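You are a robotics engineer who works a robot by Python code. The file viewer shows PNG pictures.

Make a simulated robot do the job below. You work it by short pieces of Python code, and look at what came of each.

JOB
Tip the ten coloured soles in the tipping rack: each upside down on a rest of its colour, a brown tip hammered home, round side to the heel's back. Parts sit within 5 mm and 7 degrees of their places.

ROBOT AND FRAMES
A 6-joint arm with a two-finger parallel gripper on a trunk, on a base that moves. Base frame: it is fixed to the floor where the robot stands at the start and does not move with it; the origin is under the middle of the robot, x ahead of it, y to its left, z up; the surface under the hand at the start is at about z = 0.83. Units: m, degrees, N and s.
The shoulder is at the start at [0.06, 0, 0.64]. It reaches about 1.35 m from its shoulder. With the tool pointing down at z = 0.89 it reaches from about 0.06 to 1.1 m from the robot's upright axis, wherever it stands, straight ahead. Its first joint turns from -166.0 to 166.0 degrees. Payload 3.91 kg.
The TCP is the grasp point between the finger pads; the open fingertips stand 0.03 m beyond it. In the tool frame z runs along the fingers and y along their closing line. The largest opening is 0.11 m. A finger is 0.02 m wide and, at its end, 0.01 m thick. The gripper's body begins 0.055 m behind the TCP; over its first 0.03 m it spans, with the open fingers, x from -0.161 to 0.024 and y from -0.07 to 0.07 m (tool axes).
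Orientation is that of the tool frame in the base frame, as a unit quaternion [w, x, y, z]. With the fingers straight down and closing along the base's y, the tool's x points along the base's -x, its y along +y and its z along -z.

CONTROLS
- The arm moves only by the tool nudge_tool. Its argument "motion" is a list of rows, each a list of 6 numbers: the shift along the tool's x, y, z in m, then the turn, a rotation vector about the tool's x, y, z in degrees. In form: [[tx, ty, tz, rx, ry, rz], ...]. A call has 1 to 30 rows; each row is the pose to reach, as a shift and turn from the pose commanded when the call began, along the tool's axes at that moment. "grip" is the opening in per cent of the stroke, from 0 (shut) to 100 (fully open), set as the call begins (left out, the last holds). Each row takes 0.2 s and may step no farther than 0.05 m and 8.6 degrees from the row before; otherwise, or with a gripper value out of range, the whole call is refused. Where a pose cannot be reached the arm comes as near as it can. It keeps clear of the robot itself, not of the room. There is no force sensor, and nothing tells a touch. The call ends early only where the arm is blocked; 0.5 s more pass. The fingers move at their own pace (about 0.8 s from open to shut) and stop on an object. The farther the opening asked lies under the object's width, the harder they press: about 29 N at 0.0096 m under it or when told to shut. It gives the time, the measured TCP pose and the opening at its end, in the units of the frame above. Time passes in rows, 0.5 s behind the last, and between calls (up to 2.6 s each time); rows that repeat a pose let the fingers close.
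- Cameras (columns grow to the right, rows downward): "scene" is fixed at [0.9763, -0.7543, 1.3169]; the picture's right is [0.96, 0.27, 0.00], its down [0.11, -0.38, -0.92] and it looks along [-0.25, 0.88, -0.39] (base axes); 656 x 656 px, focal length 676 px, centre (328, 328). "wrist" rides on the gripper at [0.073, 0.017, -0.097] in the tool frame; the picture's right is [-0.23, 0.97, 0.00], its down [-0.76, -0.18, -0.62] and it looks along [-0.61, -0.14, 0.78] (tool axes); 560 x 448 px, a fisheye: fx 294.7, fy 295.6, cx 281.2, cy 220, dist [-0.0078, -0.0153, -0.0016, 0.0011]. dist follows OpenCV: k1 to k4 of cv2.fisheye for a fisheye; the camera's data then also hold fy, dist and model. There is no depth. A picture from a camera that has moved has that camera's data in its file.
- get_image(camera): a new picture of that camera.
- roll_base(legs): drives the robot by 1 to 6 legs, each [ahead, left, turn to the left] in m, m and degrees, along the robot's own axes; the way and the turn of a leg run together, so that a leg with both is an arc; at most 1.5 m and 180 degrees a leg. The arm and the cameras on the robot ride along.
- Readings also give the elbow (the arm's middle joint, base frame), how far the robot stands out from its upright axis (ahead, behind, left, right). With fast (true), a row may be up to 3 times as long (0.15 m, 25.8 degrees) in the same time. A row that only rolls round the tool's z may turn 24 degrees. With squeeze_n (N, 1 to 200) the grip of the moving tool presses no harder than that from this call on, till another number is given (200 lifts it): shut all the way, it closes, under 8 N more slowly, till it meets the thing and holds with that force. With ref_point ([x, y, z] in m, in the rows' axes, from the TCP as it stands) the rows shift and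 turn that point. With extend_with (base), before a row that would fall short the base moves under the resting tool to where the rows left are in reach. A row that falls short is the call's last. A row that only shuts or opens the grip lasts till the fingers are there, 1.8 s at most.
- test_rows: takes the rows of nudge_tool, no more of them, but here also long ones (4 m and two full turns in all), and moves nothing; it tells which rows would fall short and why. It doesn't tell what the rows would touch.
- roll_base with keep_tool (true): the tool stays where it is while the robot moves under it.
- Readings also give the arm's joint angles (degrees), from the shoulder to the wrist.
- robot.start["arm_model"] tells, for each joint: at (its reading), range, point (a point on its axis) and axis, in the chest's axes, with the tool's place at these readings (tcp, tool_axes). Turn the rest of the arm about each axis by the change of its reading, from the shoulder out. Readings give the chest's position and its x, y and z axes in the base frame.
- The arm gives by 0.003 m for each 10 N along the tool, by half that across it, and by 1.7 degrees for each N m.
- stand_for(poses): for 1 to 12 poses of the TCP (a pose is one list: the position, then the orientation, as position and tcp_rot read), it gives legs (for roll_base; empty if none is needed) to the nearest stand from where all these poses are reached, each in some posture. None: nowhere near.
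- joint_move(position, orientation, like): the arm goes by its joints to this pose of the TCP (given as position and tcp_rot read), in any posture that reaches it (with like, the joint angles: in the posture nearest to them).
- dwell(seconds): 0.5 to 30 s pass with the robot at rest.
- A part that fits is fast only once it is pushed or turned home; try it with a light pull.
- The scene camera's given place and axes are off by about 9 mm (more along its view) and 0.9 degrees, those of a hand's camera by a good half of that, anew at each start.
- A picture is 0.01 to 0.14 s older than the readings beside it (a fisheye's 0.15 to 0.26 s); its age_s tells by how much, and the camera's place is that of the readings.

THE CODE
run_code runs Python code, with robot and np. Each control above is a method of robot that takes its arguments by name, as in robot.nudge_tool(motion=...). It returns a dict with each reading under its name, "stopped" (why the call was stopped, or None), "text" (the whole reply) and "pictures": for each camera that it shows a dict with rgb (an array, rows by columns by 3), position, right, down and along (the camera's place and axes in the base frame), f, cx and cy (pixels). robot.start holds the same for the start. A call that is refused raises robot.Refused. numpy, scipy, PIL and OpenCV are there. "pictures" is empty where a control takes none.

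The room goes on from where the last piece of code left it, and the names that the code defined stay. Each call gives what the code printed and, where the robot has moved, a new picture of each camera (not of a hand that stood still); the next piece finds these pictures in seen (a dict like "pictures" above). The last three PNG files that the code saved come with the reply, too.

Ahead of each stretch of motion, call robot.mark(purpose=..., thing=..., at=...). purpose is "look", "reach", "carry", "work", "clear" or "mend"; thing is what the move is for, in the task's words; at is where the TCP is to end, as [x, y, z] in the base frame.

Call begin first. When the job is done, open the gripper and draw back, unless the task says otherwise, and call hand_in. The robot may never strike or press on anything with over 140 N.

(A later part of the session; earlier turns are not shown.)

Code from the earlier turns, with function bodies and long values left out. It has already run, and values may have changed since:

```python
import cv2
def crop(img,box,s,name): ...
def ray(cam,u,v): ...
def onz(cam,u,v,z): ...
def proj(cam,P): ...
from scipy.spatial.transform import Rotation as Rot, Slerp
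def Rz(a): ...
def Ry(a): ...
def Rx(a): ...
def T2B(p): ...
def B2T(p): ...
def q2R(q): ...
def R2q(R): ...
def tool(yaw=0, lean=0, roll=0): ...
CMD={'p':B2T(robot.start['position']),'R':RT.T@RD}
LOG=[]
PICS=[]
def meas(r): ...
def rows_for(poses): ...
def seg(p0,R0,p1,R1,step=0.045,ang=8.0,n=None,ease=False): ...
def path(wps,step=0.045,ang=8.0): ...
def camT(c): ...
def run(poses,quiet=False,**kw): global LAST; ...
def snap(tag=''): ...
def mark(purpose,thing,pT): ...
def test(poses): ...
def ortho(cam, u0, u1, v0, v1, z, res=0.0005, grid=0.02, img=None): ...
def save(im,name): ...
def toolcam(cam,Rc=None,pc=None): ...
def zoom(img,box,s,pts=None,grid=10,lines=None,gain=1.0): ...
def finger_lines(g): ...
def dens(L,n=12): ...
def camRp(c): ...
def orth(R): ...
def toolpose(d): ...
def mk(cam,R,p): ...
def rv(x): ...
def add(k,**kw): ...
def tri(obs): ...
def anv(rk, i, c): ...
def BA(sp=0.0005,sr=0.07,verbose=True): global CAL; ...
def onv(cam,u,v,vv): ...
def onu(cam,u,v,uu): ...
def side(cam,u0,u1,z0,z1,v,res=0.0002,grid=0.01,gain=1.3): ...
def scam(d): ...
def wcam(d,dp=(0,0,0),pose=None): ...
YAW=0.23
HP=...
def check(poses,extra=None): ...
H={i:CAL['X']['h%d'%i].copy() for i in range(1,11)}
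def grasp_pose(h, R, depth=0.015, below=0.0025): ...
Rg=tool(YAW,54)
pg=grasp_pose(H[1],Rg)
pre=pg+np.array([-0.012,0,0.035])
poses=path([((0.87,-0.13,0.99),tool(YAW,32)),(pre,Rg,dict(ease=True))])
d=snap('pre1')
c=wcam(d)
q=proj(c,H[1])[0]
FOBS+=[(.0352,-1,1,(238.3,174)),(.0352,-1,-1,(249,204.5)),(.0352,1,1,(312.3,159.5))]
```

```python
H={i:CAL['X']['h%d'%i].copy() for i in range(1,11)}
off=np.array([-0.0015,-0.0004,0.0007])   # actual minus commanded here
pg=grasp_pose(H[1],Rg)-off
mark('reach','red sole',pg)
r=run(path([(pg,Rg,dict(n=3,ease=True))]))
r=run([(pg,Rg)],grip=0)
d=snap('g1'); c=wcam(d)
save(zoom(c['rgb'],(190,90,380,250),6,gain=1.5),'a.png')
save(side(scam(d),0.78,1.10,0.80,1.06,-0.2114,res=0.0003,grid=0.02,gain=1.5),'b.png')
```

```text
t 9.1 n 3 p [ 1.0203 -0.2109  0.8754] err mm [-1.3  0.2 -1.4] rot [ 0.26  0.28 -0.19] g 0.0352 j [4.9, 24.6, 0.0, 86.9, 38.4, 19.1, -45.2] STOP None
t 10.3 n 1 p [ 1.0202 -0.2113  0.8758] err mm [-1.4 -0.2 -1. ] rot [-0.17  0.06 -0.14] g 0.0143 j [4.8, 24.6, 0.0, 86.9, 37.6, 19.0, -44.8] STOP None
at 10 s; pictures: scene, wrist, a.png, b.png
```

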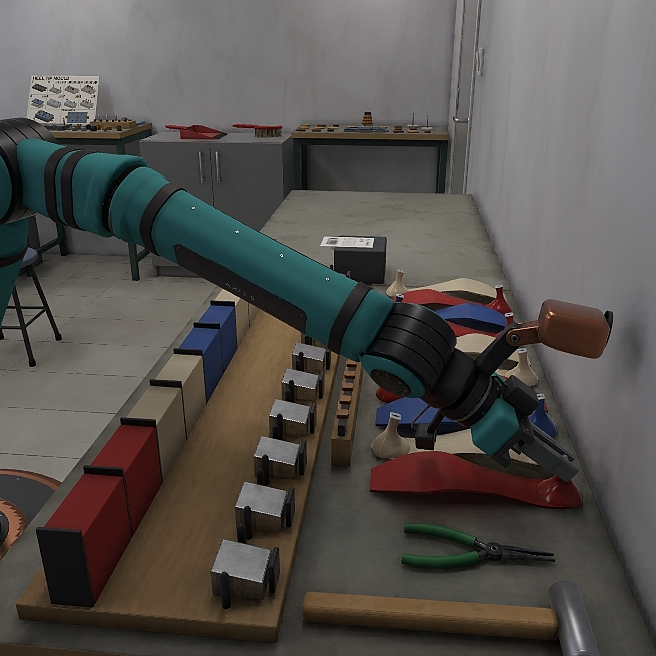

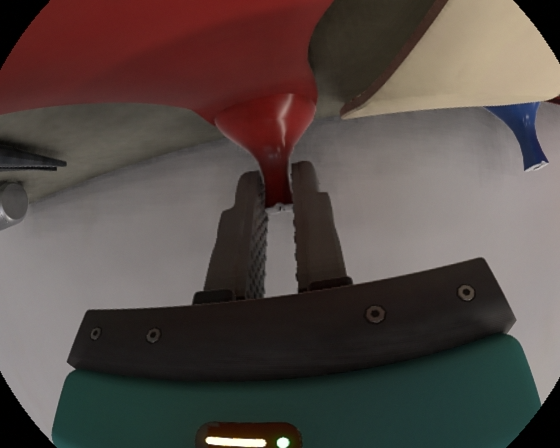

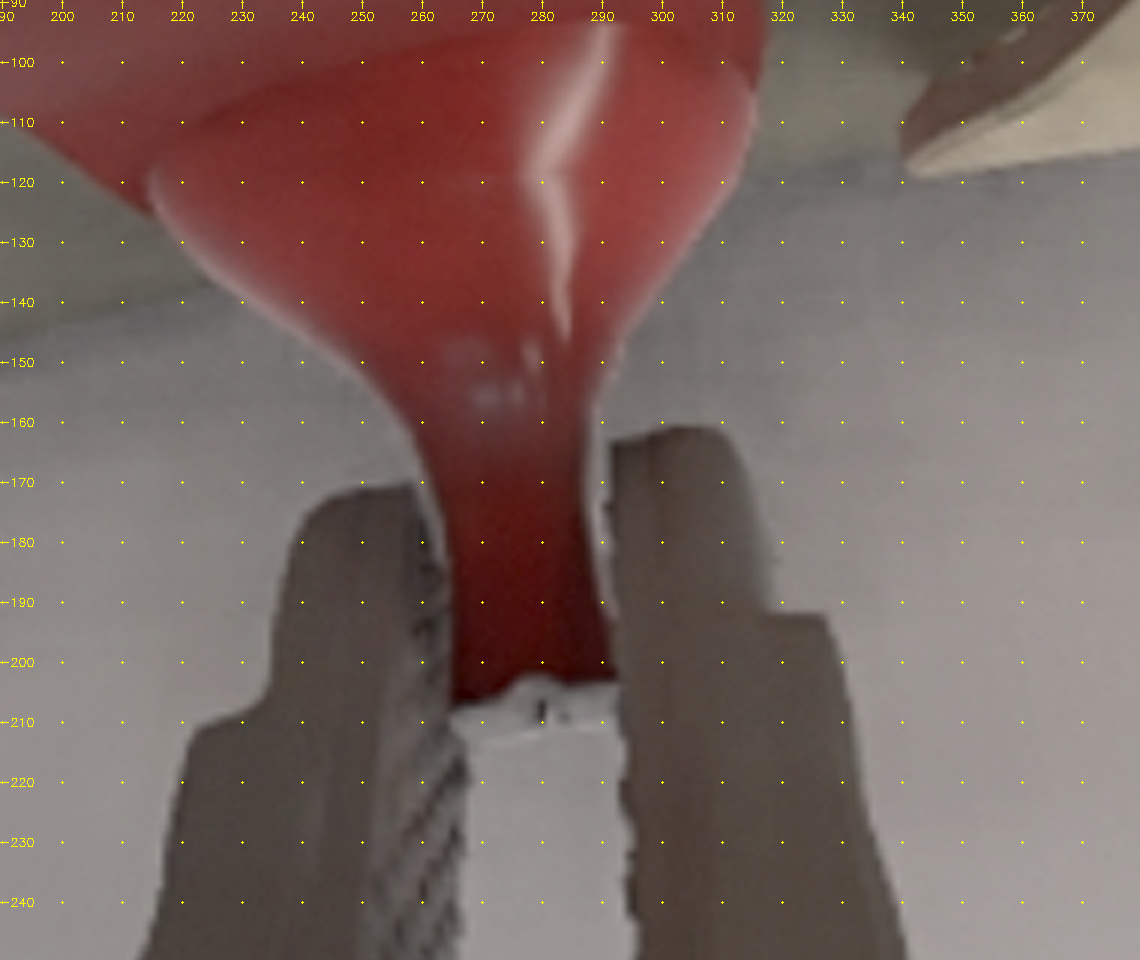

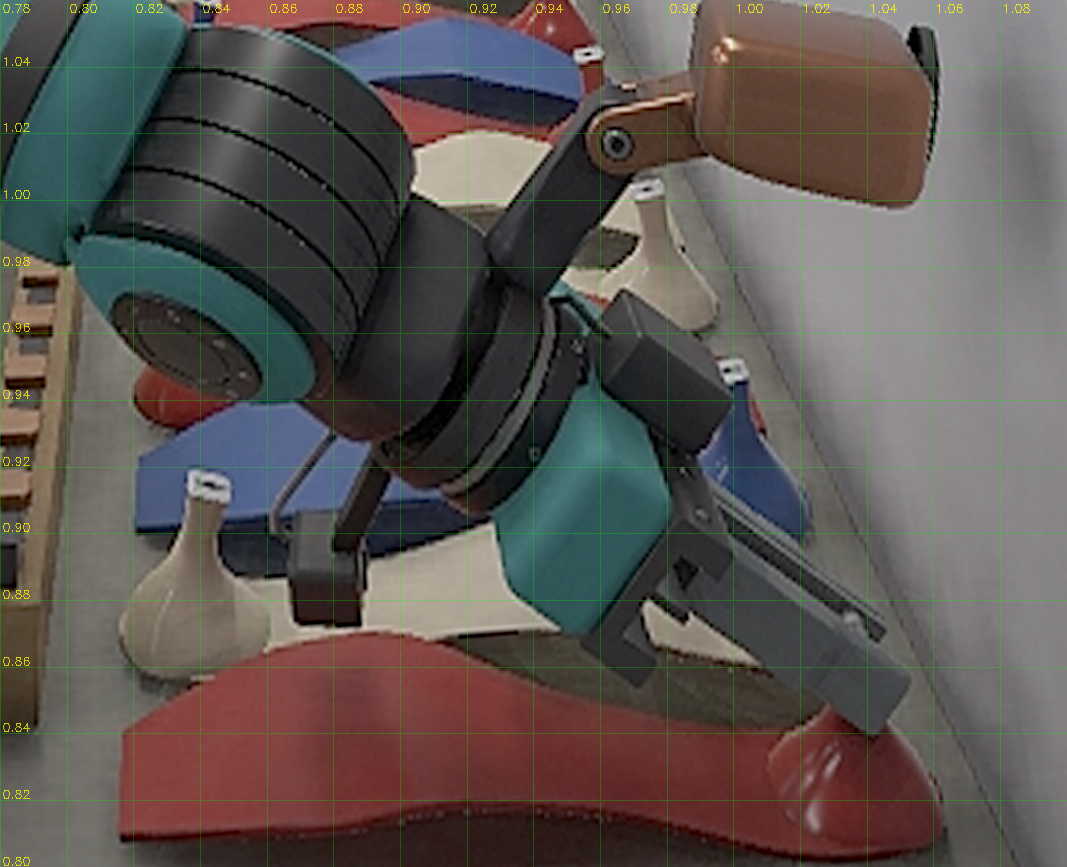

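```python
print(proj(c,H[1]))
G1=dict(p=CMD['p'].copy(),R=CMD['R'].copy())
up=pg+np.array([-0.008,0,0.10])
mark('carry','red sole',up)
r=run(path([(up,Rg,dict(n=5,ease=True))]))
d=snap('l1'); c=wcam(d)
save(np.hstack([zoom(PICS[-2]['w']['rgb'],(170,0,380,250),3.5,gain=1.5),zoom(c['rgb'],(170,0,380,250),3.5,gain=1.5)]),'a.png')
save(side(scam(d),0.78,1.10,0.84,1.06,-0.2114,res=0.00025,grid=0.02,gain=1.5),'b.png')
```

```text
[[276.4421 205.9404]]
t 11.8 n 5 p [ 1.0117 -0.2084  0.9756] err mm [-1.9  2.6 -1.2] rot [-0.22  0.06 -0.04] g 0.0136 j [4.9, 21.7, 0.0, 80.7, 26.2, 26.7, -32.5] STOP None
at 12 s; pictures: scene, wrist, a.png, b.png
```

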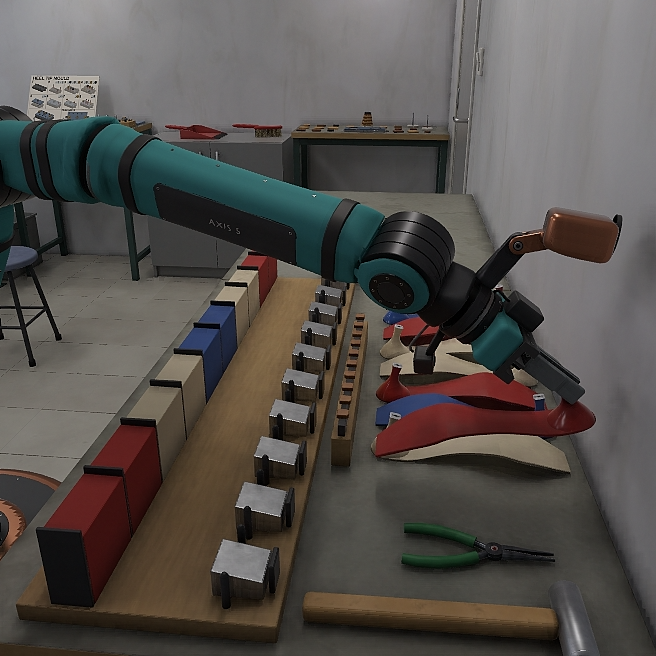

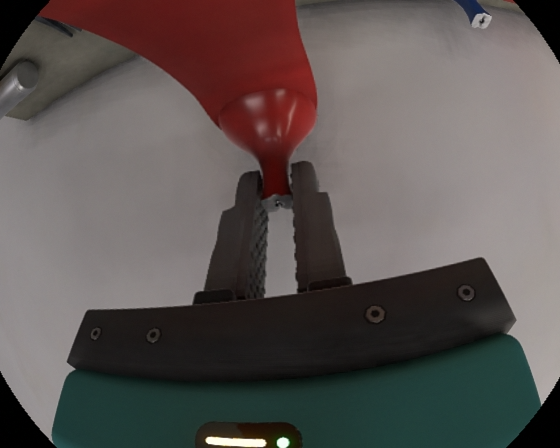

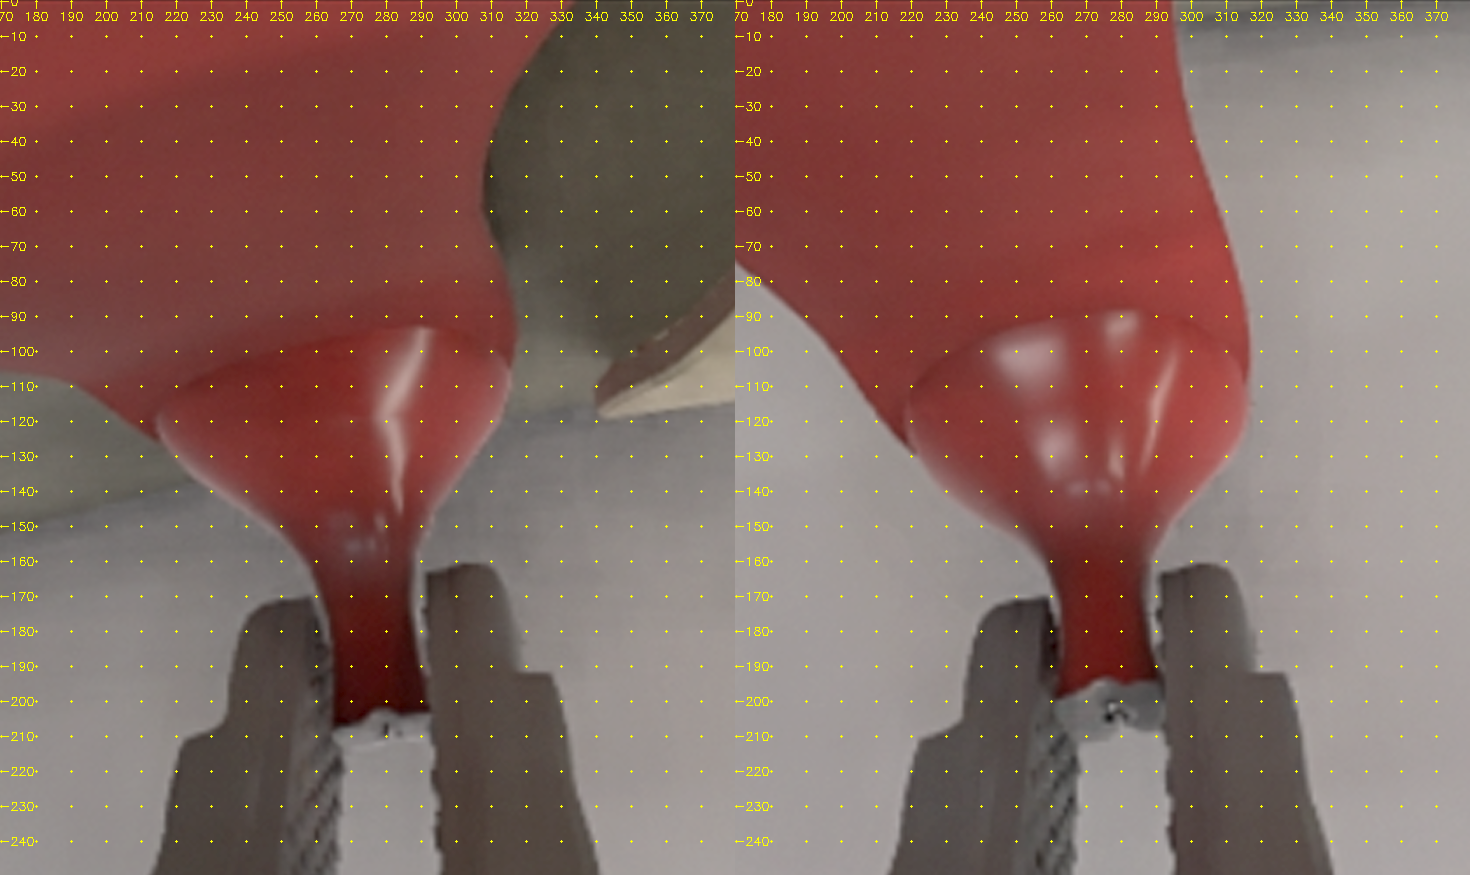

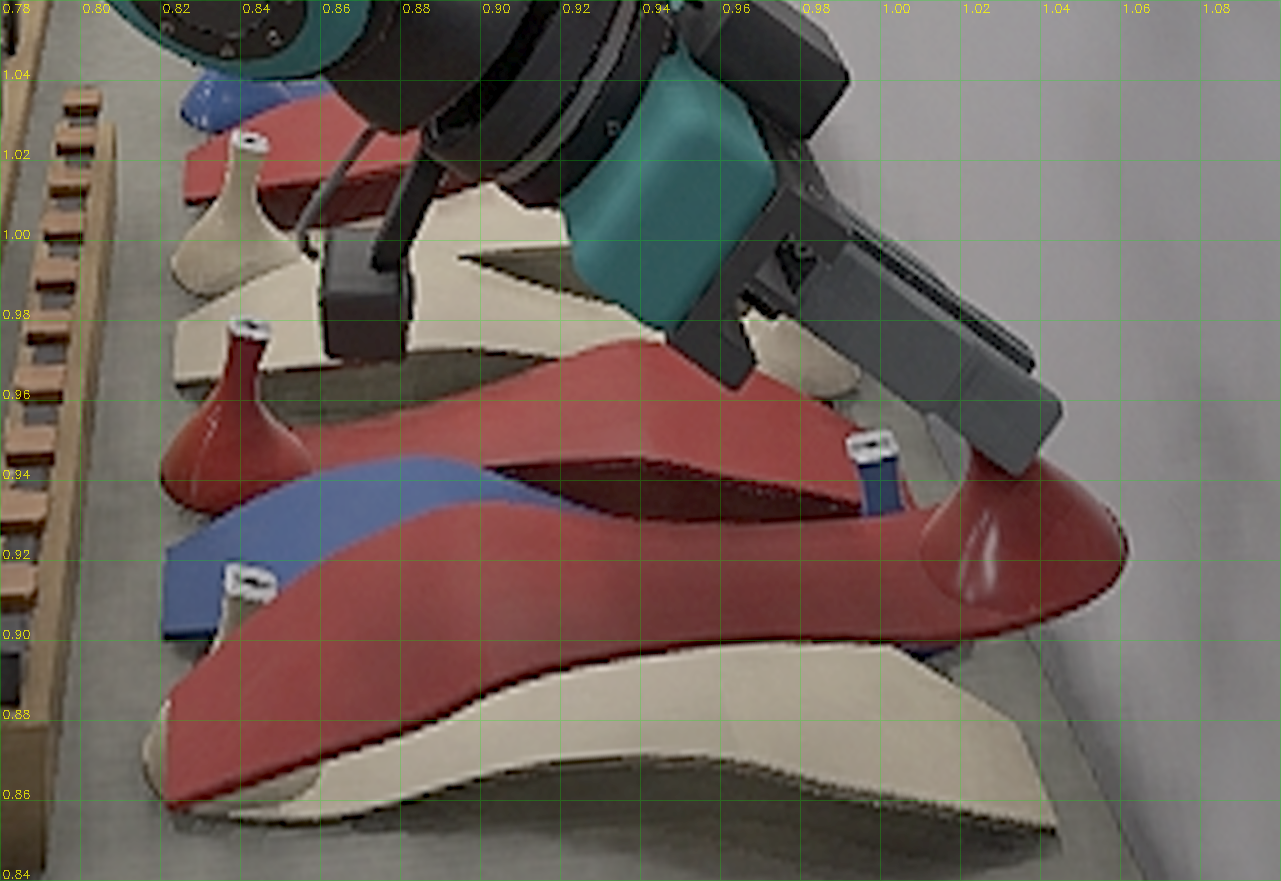

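```python
from scipy.ndimage import gaussian_filter1d
def flow(wps,step=0.04,ang=7.5,blend=0.8,ramp=2.0,n=None):
    """smooth path through way points (p,R); corners rounded; eased at both ends"""
    Ps=[CMD['p']]+[np.array(w[0],float) for w in wps]; Rs=[CMD['R']]
    for w in wps: Rs.append(w[1] if w[1] is not None else Rs[-1])
    L=[0.]
    for i in range(len(wps)):
        a=np.degrees(np.linalg.norm(Rot.from_matrix(Rs[i].T@Rs[i+1]).as_rotvec()))
        k=wps[i][2] if len(wps[i])>2 else 1.0
        L.append(L[-1]+max(np.linalg.norm(Ps[i+1]-Ps[i])/step,a/ang,1e-3)*k)
    L=np.array(L); N=600; s=np.linspace(0,L[-1],N)
    Pd=np.stack([np.interp(s,L,np.array(Ps)[:,k]) for k in range(3)],1)
    Q=Slerp(L,Rot.from_matrix(np.array(Rs)))(np.clip(s,0,L[-1])).as_quat()
    for i in range(1,N):
        if Q[i]@Q[i-1]<0: Q[i]*=-1
    X=np.hstack([Pd,Q]); sg=min(blend/L[-1]*N,N/5)
    if sg>0.5:
        m=N-1; Xp=np.vstack([2*X[0]-X[m:0:-1],X,2*X[-1]-X[-2:-m-2:-1]]); X=gaussian_filter1d(Xp,sg,axis=0)[m:m+N]
    if n is None: n=int(np.ceil(L[-1]+min(ramp,L[-1])-1e-6))
    t=(np.arange(n*20)+.5)/20; rr=min(ramp,n/2)
    vel=np.minimum(1,np.minimum(t,n-t)/max(rr,1e-6)); cs=np.cumsum(vel)/vel.sum()
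    out=[]
    for i in range(1,n+1):
        f=cs[i*20-1]*(N-1); x=np.array([np.interp(f,np.arange(N),X[:,k]) for k in range(7)])
        out.append((x[:3],Rot.from_quat(x[3:]/np.linalg.norm(x[3:])).as_matrix()))
    out[-1]=(Ps[-1].copy(),Rs[-1].copy())
    return out
def rest(i):
    rk=CAL['rk']; q=Rz(rk[2])@np.array([0.004,(i-5.5)*rk[3],0]); return np.array([rk[0]+q[0],rk[1]+q[1],0.9155])
print([rest(i) for i in (1,2,10)])
hT=np.array([0.0,0,0.0145])   # heel top in the tool frame, about
R1=tool(YAW,34); p1=rest(1)+np.array([0,0,0.14])-R1@hT
poses=flow([((0.97,-0.23,1.055),tool(YAW,48)),(p1,R1)],step=0.035)
check(poses); test(poses)
mark('carry','red sole',p1)
r=run(poses)
d=snap('a1'); c=wcam(d)
save(zoom(c['rgb'],(100,0,460,250),4,gain=1.3),'a.png')
save(side(scam(d),0.46,0.80,0.83,1.10,rest(1)[1],res=0.00025,grid=0.02,gain=1.5),'b.png')
```

```text
[array([ 0.7114, -0.4056,  0.9155]), array([ 0.711 , -0.3134,  0.9155]), array([0.7075, 0.4237, 0.9155])]
rows 14 hand max u 1.046  min z 0.974
every row is in reach
t 15.6 n 14 p [ 0.6999 -0.4059  1.068 ] err mm [-3.4 -0.3  0.5] rot [0.06 0.03 0.04] g 0.0136 j [27.6, 5.9, 0.0, 87.3, 22.9, 60.5, -44.0] STOP None
at 16 s; pictures: scene, wrist, a.png, b.png
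```

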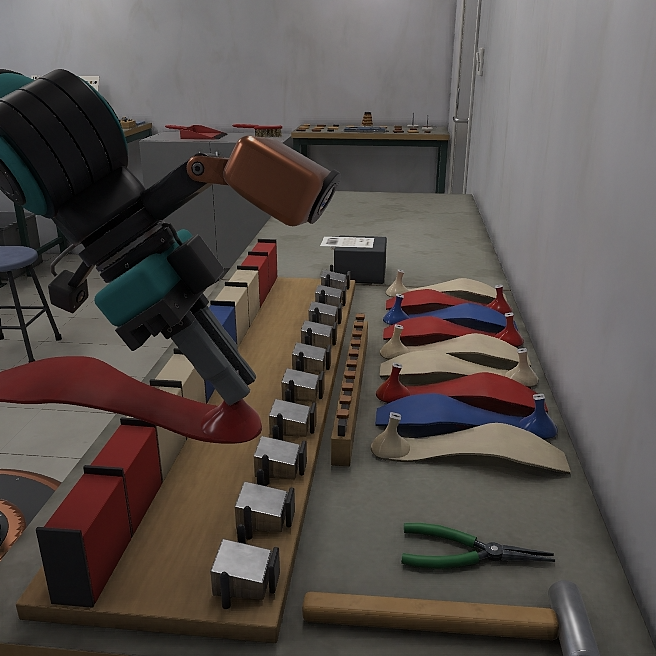

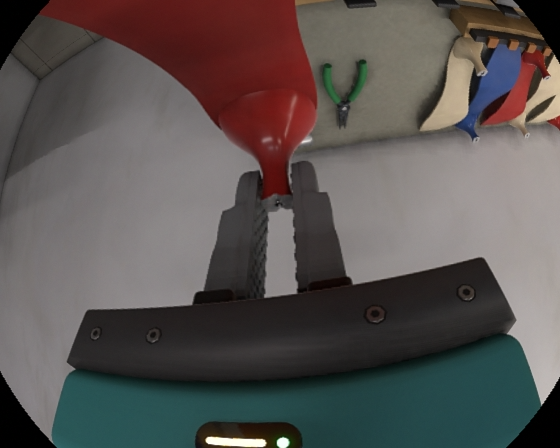

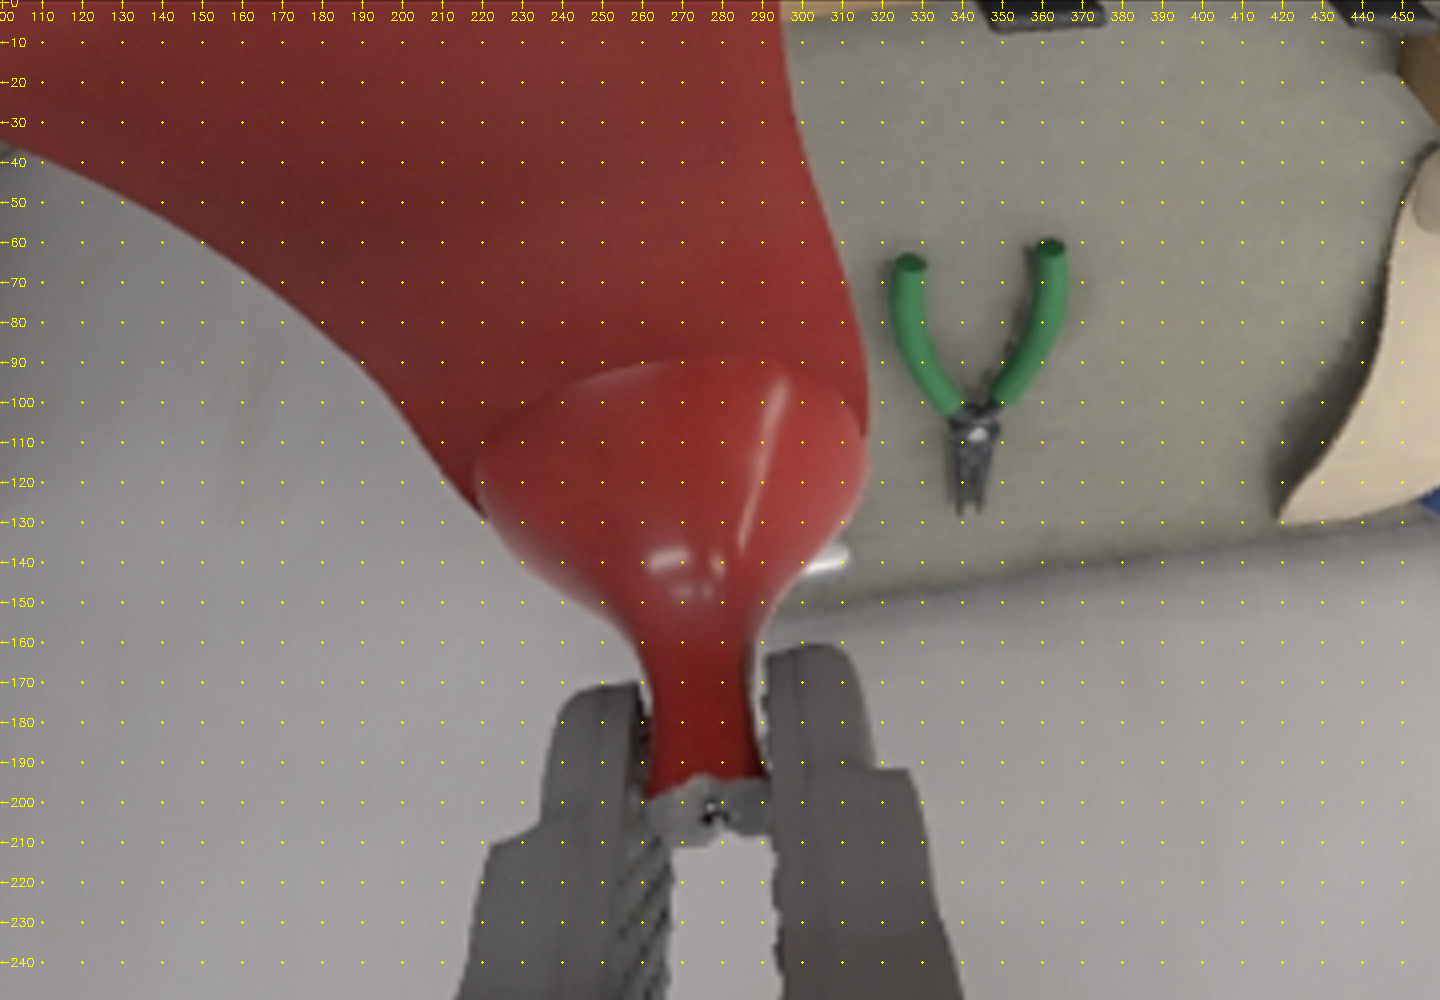

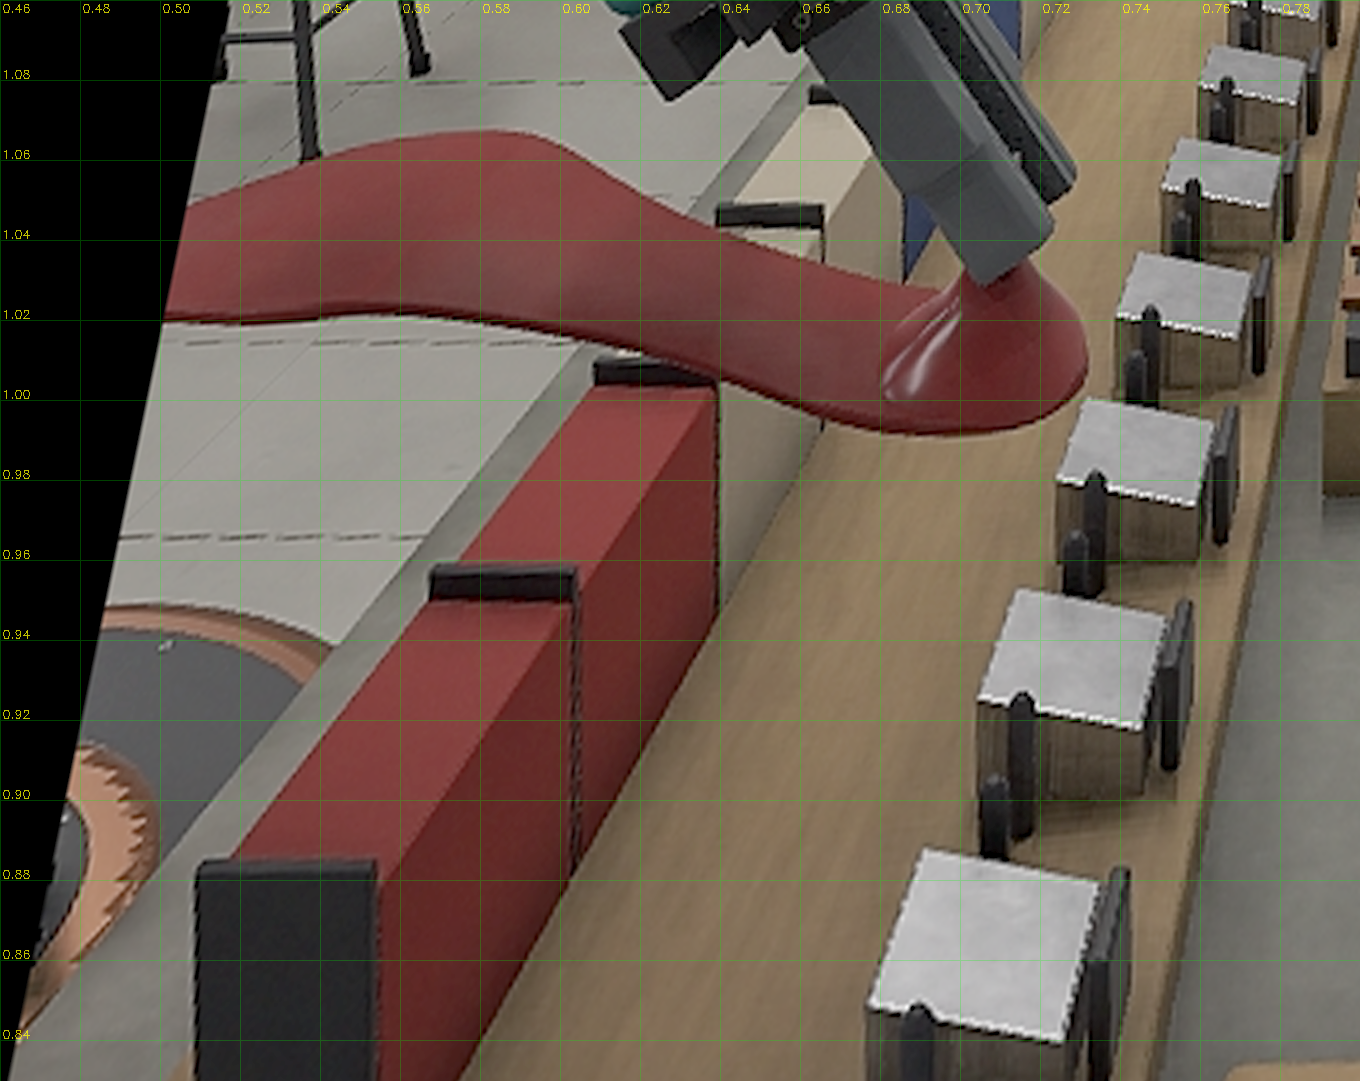

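```python
# sole frame as it lies on the bench: origin heel top, x to heel's back, z up
PS=np.array([-.2165,-.1925,-.1725,-.1425,-.1225,-.1025,-.0825,-.0625,-.0425,-.02,0.0,0.03])
PZ=np.array([.8258,.834,.839,.843,.8435,.840,.8355,.832,.827,.8245,.824,.824])-0.8715
def on_sole(cam,uv,Rs,ps):
    d=Rs.T@ray(cam,*uv); o=Rs.T@(cam['position']-ps)
    ts=np.linspace(0.02,0.6,3000); Q=o+ts[:,None]*d; f=Q[:,2]-np.interp(Q[:,0],PS,PZ)
    i=np.argmax(f<0); return Q[i]
def redmask(img):
    f=cv2.GaussianBlur(img,(0,0),0.7).astype(float); return (f[...,0]-0.5*(f[...,1]+f[...,2]))/(f.sum(-1)/3+10)
def edges_row(img,y,x0=20,x1=335,th=0.42):
    m=redmask(img)[y,x0:x1]>th; ii=np.nonzero(m)[0]; return ii[0]+x0-.5,ii[-1]+x0+.5
tc=mk(d['w'],CAL['Rc'],CAL['pc'])
for tag,dd,sag,ht in(('g1',PICS[4],0,np.array([-0.002,0,0.014])),('a1',d,13.7,np.array([0.0,0,0.0135]))):
    Rs=tool(0,54).T@Ry(-sag)
    print(tag,'heel px',proj(tc,ht))
    for y in(5,20,35,50,65,80):
        l,r_=edges_row(dd['w']['rgb'],y,x1=345)
        print(y,l,r_,on_sole(tc,(l,y),Rs,ht),on_sole(tc,(r_,y),Rs,ht))
for t,e in zip(LOG,LOG): print(t['t'],np.round((t['p']-t['cp'])*1e3,1))
for dd in PICS[3:]: print(dd['tag'],np.round((toolpose(dd)[0]-dd['cp'])*1e3,1))
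```

```text
g1 heel px [[279.8663 205.2804]]
5 42.5 331.5 [-0.1174 -0.0096 -0.029 ] [-0.0858  0.0279 -0.0353]
20 29.5 319.5 [-0.1168 -0.0131 -0.0291] [-0.0789  0.0258 -0.0367]
35 19.5 312.5 [-0.1159 -0.0168 -0.0292] [-0.0706  0.0243 -0.0381]
50 19.5 309.5 [-0.1131 -0.0204 -0.0297] [-0.0592  0.0235 -0.0404]
65 19.5 309.5 [-0.1099 -0.0247 -0.0302] [-0.0407  0.0237 -0.0448]
80 19.5 315.5 [-0.1062 -0.0299 -0.0309] [-0.022   0.0259 -0.0468]
a1 heel px [[278.9    202.4292]]
5 42.5 295.5 [-0.1111 -0.0341 -0.0301] [-0.0722  0.0228 -0.0379]
20 58.5 297.5 [-0.1031 -0.035  -0.0314] [-0.0648  0.0227 -0.0392]
35 99.5 300.5 [-0.0885 -0.0314 -0.0347] [-0.0556  0.023  -0.0413]
50 133.5 304.5 [-0.0749 -0.028  -0.0374] [-0.0447  0.0237 -0.044 ]
65 158.5 309.5 [-0.062  -0.0259 -0.0397] [-0.0334  0.0249 -0.0455]
80 177.5 314.5 [-0.0471 -0.0259 -0.0434] [-0.0206  0.0264 -0.047 ]
3.0 [-1.9 -3.5  0.8]
4.5 [ 0.1 -3.1  0.6]
7.9 [-2.   1.5  0.7]
9.1 [-1.3  0.2 -1.4]
10.3 [-1.4 -0.2 -1. ]
11.8 [-1.9  2.6 -1.2]
15.6 [-3.4 -0.3  0.5]
pre1 [-1.8  0.7  0.7]
g1 [-2.5  1.3  1. ]
l1 [-1.8  3.  -0.8]
a1 [-2.8  0.6  1.2]
at 16 s; pictures: none, as the robot has not moved
```

```python
R2=tool(YAW,30); hcmd=CMD['p']+CMD['R']@hT+np.array([0.003,0,-0.1425]); print(hcmd)
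p2=hcmd-R2@hT
mark('carry','red sole',p2)
r=run(flow([(p2+[-0.001,0,0.03],R2),(p2,R2,2.5)],step=0.04))
d=snap('p1'); c=wcam(d)
save(zoom(c['rgb'],(100,0,460,250),4,gain=1.3),'a.png')
save(side(scam(d),0.46,0.80,0.80,1.0,rest(1)[1],res=0.00025,grid=0.02,gain=1.5),'b.png')
```

```text
[ 0.7144 -0.4056  0.913 ]
t 17.4 n 7 p [ 0.7061 -0.4049  0.9263] err mm [-1.   0.7  0.7] rot [0.06 0.33 0.05] g 0.0136 j [26.7, 8.3, 0.0, 98.3, 22.3, 50.7, -47.1] STOP None
at 17 s; pictures: scene, wrist, a.png, b.png
```

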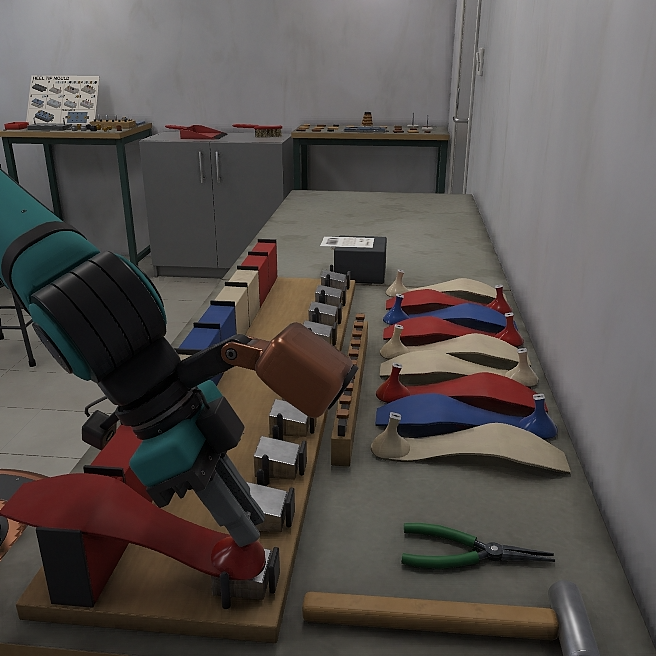

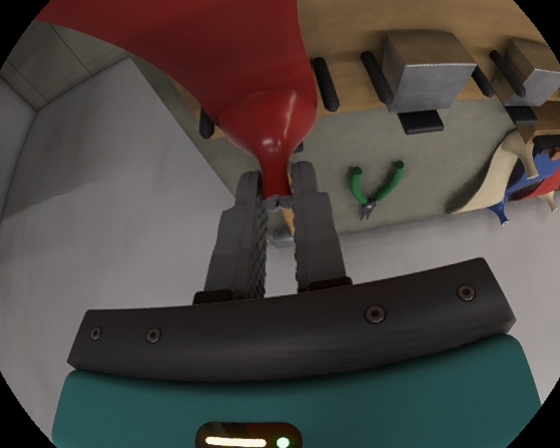

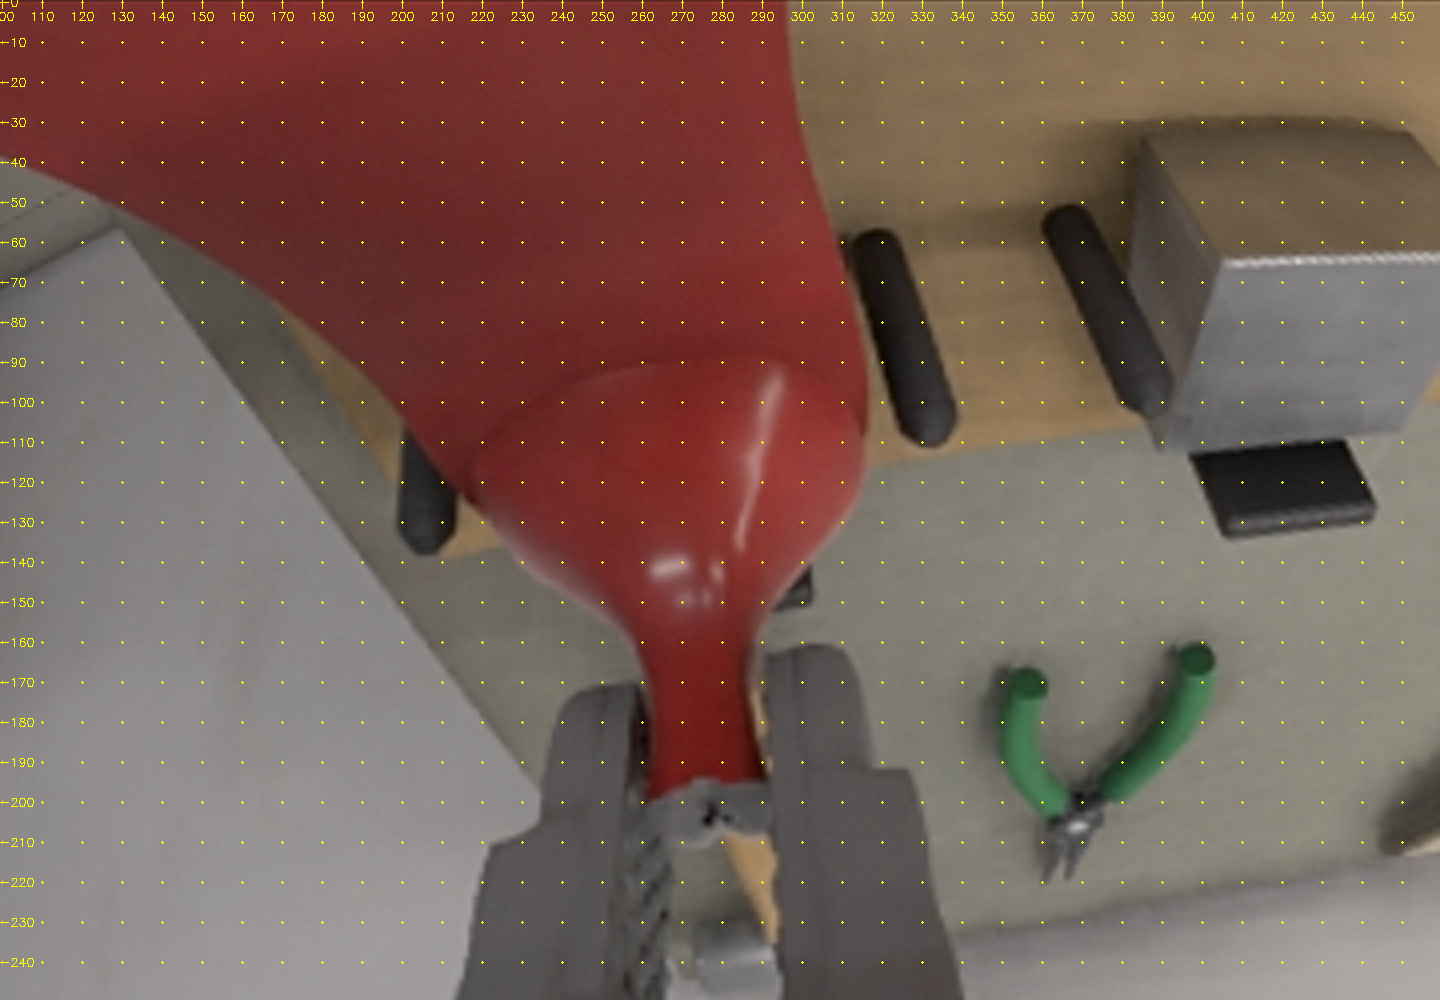

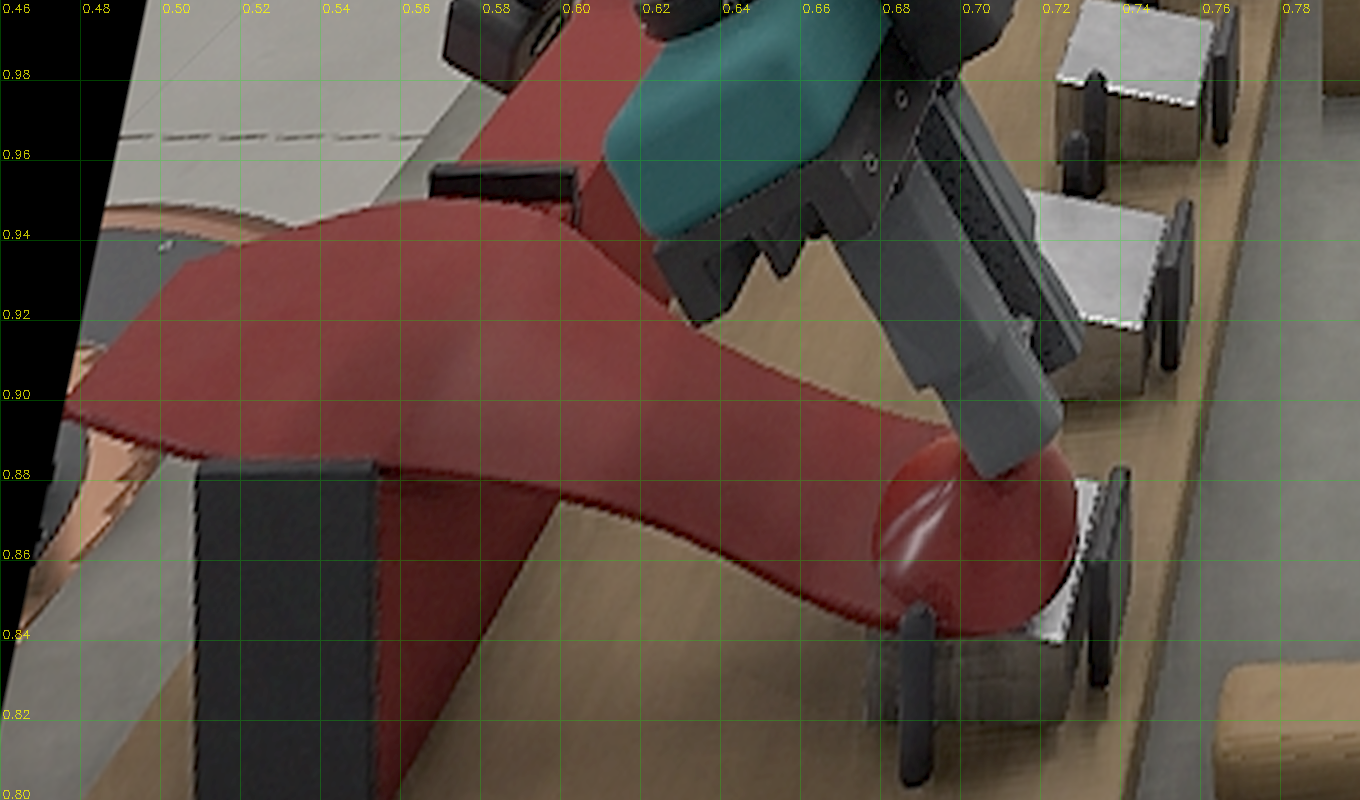

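```python
def hold(n=1): return [(CMD['p'].copy(),CMD['R'].copy())]*n
def hpose(h,R,depth):   # heel top on the pads' middle line, 'depth' behind the finger ends
    return h-R[:,2]*(0.03-depth)
mark('clear','red sole',CMD['p']+[0,0,0.05])
r=run(hold(1),grip=32)
Rg=tool(YAW,-11); off=np.array([-0.0015,0.0005,0.0005])
pg=hpose(H[4],Rg,0.014)-off; pre=pg-Rg[:,2]*0.04
poses=flow([(CMD['p']+[-0.003,0,0.06],None),((0.82,-0.05,0.985),tool(YAW,-4)),(pre,Rg)],step=0.045)
check(poses)
mark('reach','red sole',pg)
r=run(poses)
def look_heel(h,tag,name='a.png',s=10,w=45):
    d=snap(tag); c=wcam(d); q=proj(c,h)[0]; print('pic',len(PICS)-1,'pred',q,'cam-cmd',np.round((toolpose(d)[0]-CMD['p'])*1e3,1))
    save(zoom(c['rgb'],(q[0]-w,q[1]-w,q[0]+w,q[1]+w),s,pts=[q],gain=1.2),name); return d,c
d,c=look_heel(H[4],'pre4')
save(side(scam(d),0.46,0.80,0.80,1.0,rest(1)[1],res=0.00025,grid=0.02,gain=1.5),'b.png')
```

```text
t 18.0 n 1 p [ 0.7046 -0.4053  0.9252] err mm [-2.5  0.3 -0.4] rot [ 0.13 -0.15  0.08] g 0.0348 j [26.9, 8.2, 0.0, 98.6, 23.0, 50.3, -47.9] STOP None
rows 14 hand max u 1.031  min z 0.956
t 22.2 n 14 p [0.8513 0.009  0.9262] err mm [-2.8  1.2  0.4] rot [-0.11  0.18 -0.12] g 0.0348 j [-10.6, 23.5, 0.0, 74.8, 0.1, 92.6, 1.2] STOP None
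pic 8 pred [281.3086 160.7826] cam-cmd [-2.5 -0.4  1. ]
at 22 s; pictures: scene, wrist, a.png, b.png
```

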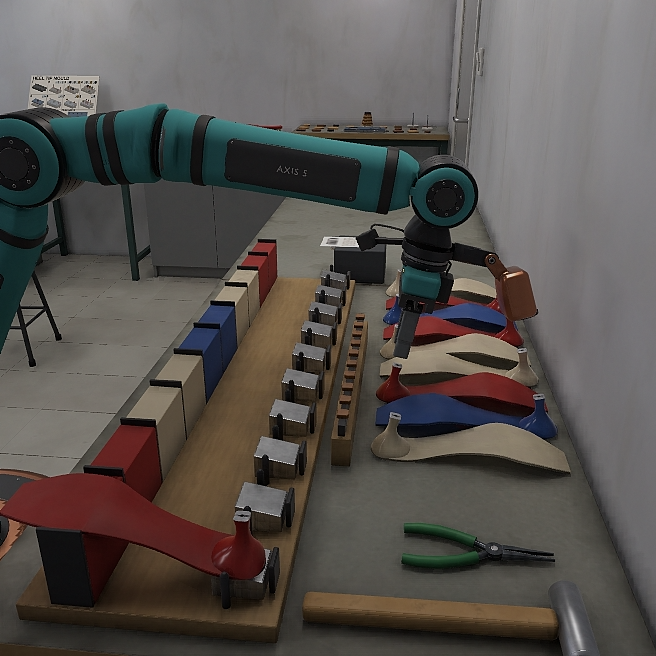

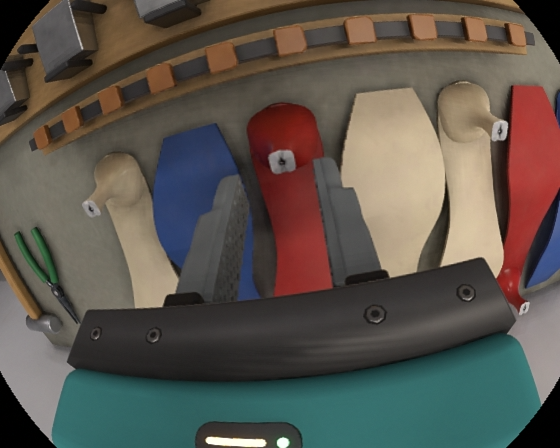

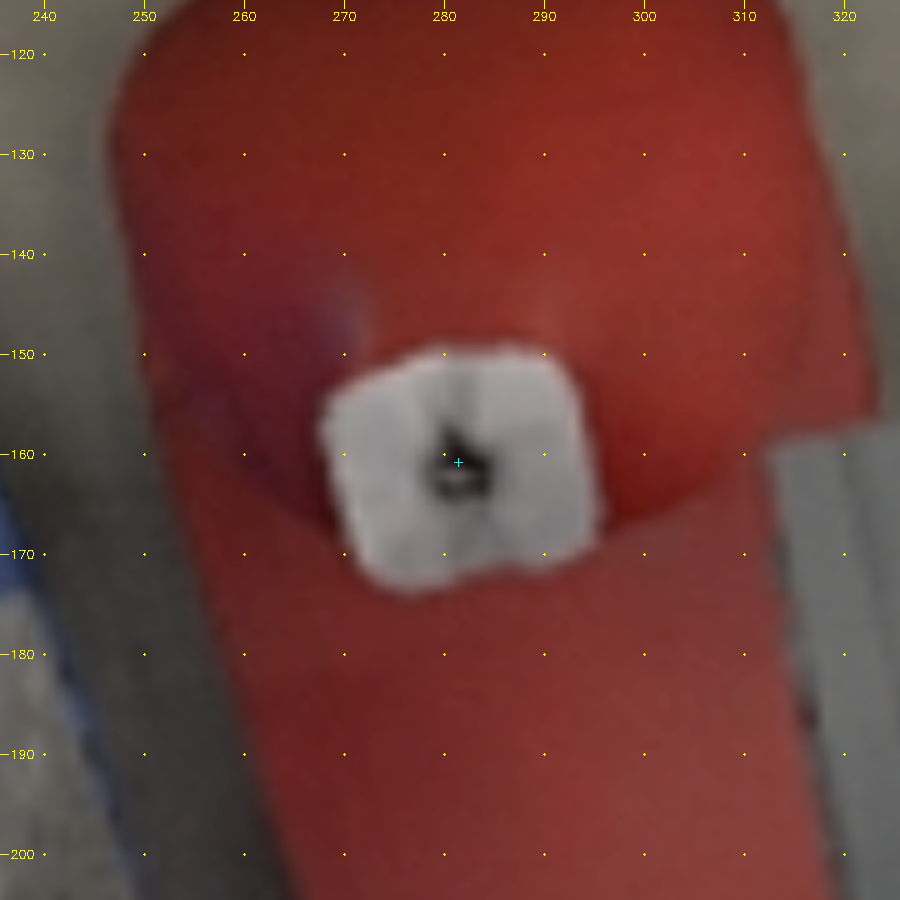

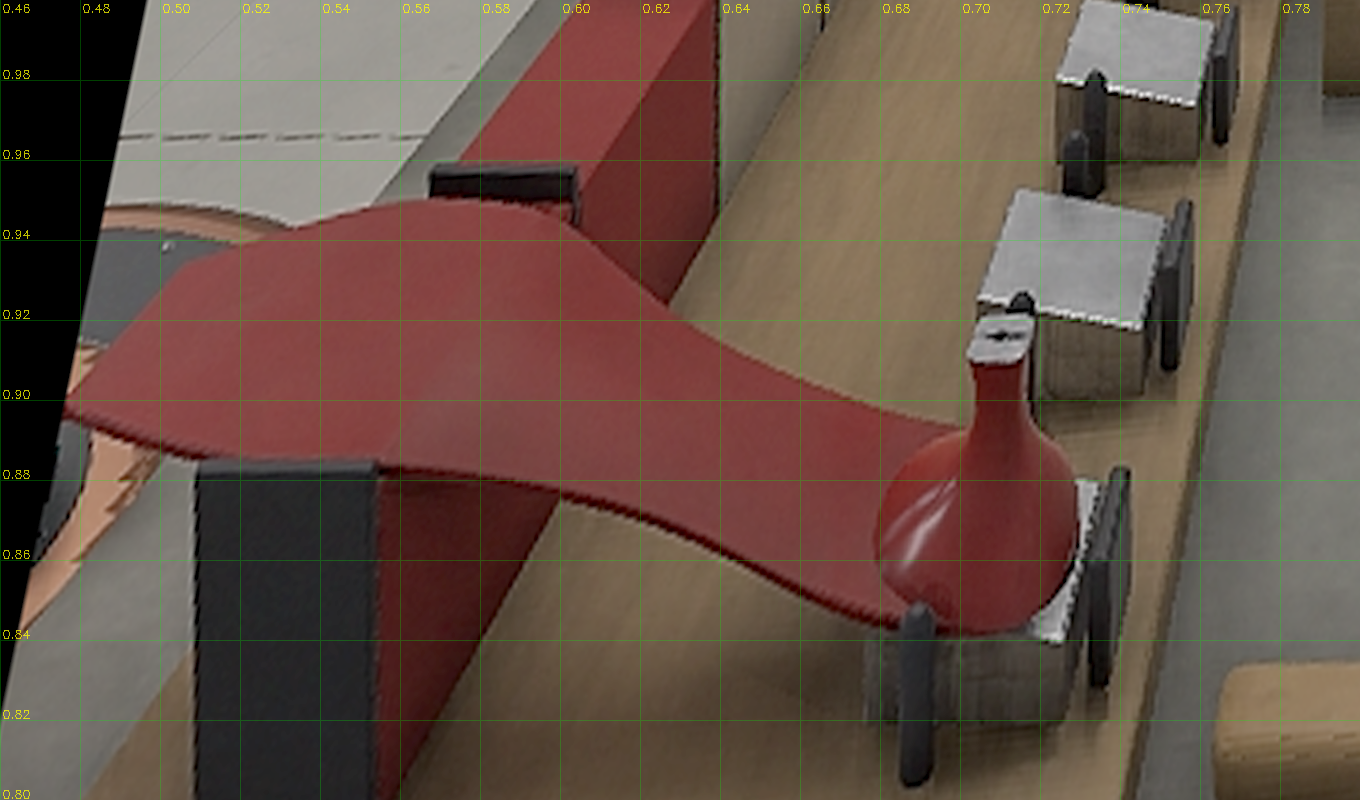

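```python
CMD['p']=CMD['p']+np.array([-0.0022,0.0005,0.0005])
pg=hpose(H[4],Rg,0.014)+np.array([0.0003,0.0005,-0.0004])
mark('reach','red sole',pg)
r=run(flow([(pg,Rg,1.5)]))
r=run(hold(1),grip=0)
dg=snap('g4')
up=pg+np.array([0,0,0.09])
mark('carry','red sole',up)
r=run(flow([(up,Rg)],step=0.035))
d=snap('l4'); c=wcam(d)
save(np.hstack([zoom(dg['w']['rgb'],(200,100,360,300),4.5,gain=1.3),zoom(c['rgb'],(200,100,360,300),4.5,gain=1.3)]),'a.png')
save(side(scam(d),0.78,1.10,0.84,1.06,H[4][1],res=0.00025,grid=0.02,gain=1.5),'b.png')
```

```text
t 23.7 n 4 p [0.8457 0.0105 0.8854] err mm [ 0.5  1.7 -1.2] rot [-0.11  0.18 -0.12] g 0.0348 j [-10.7, 23.3, 0.0, 79.3, 0.2, 88.3, 1.3] STOP None
t 24.3 n 1 p [0.8458 0.0108 0.8852] err mm [ 0.6  2.  -1.4] rot [-0.11  0.18 -0.12] g 0.0132 j [-10.7, 23.4, 0.0, 79.2, 0.1, 88.4, 1.4] STOP None
t 25.8 n 5 p [0.8449 0.0069 0.9759] err mm [-0.4 -1.9 -0.7] rot [-0.12  0.18 -0.23] g 0.0132 j [-10.6, 22.8, 0.0, 70.7, 0.1, 97.6, 1.3] STOP None
at 26 s; pictures: scene, wrist, a.png, b.png
```

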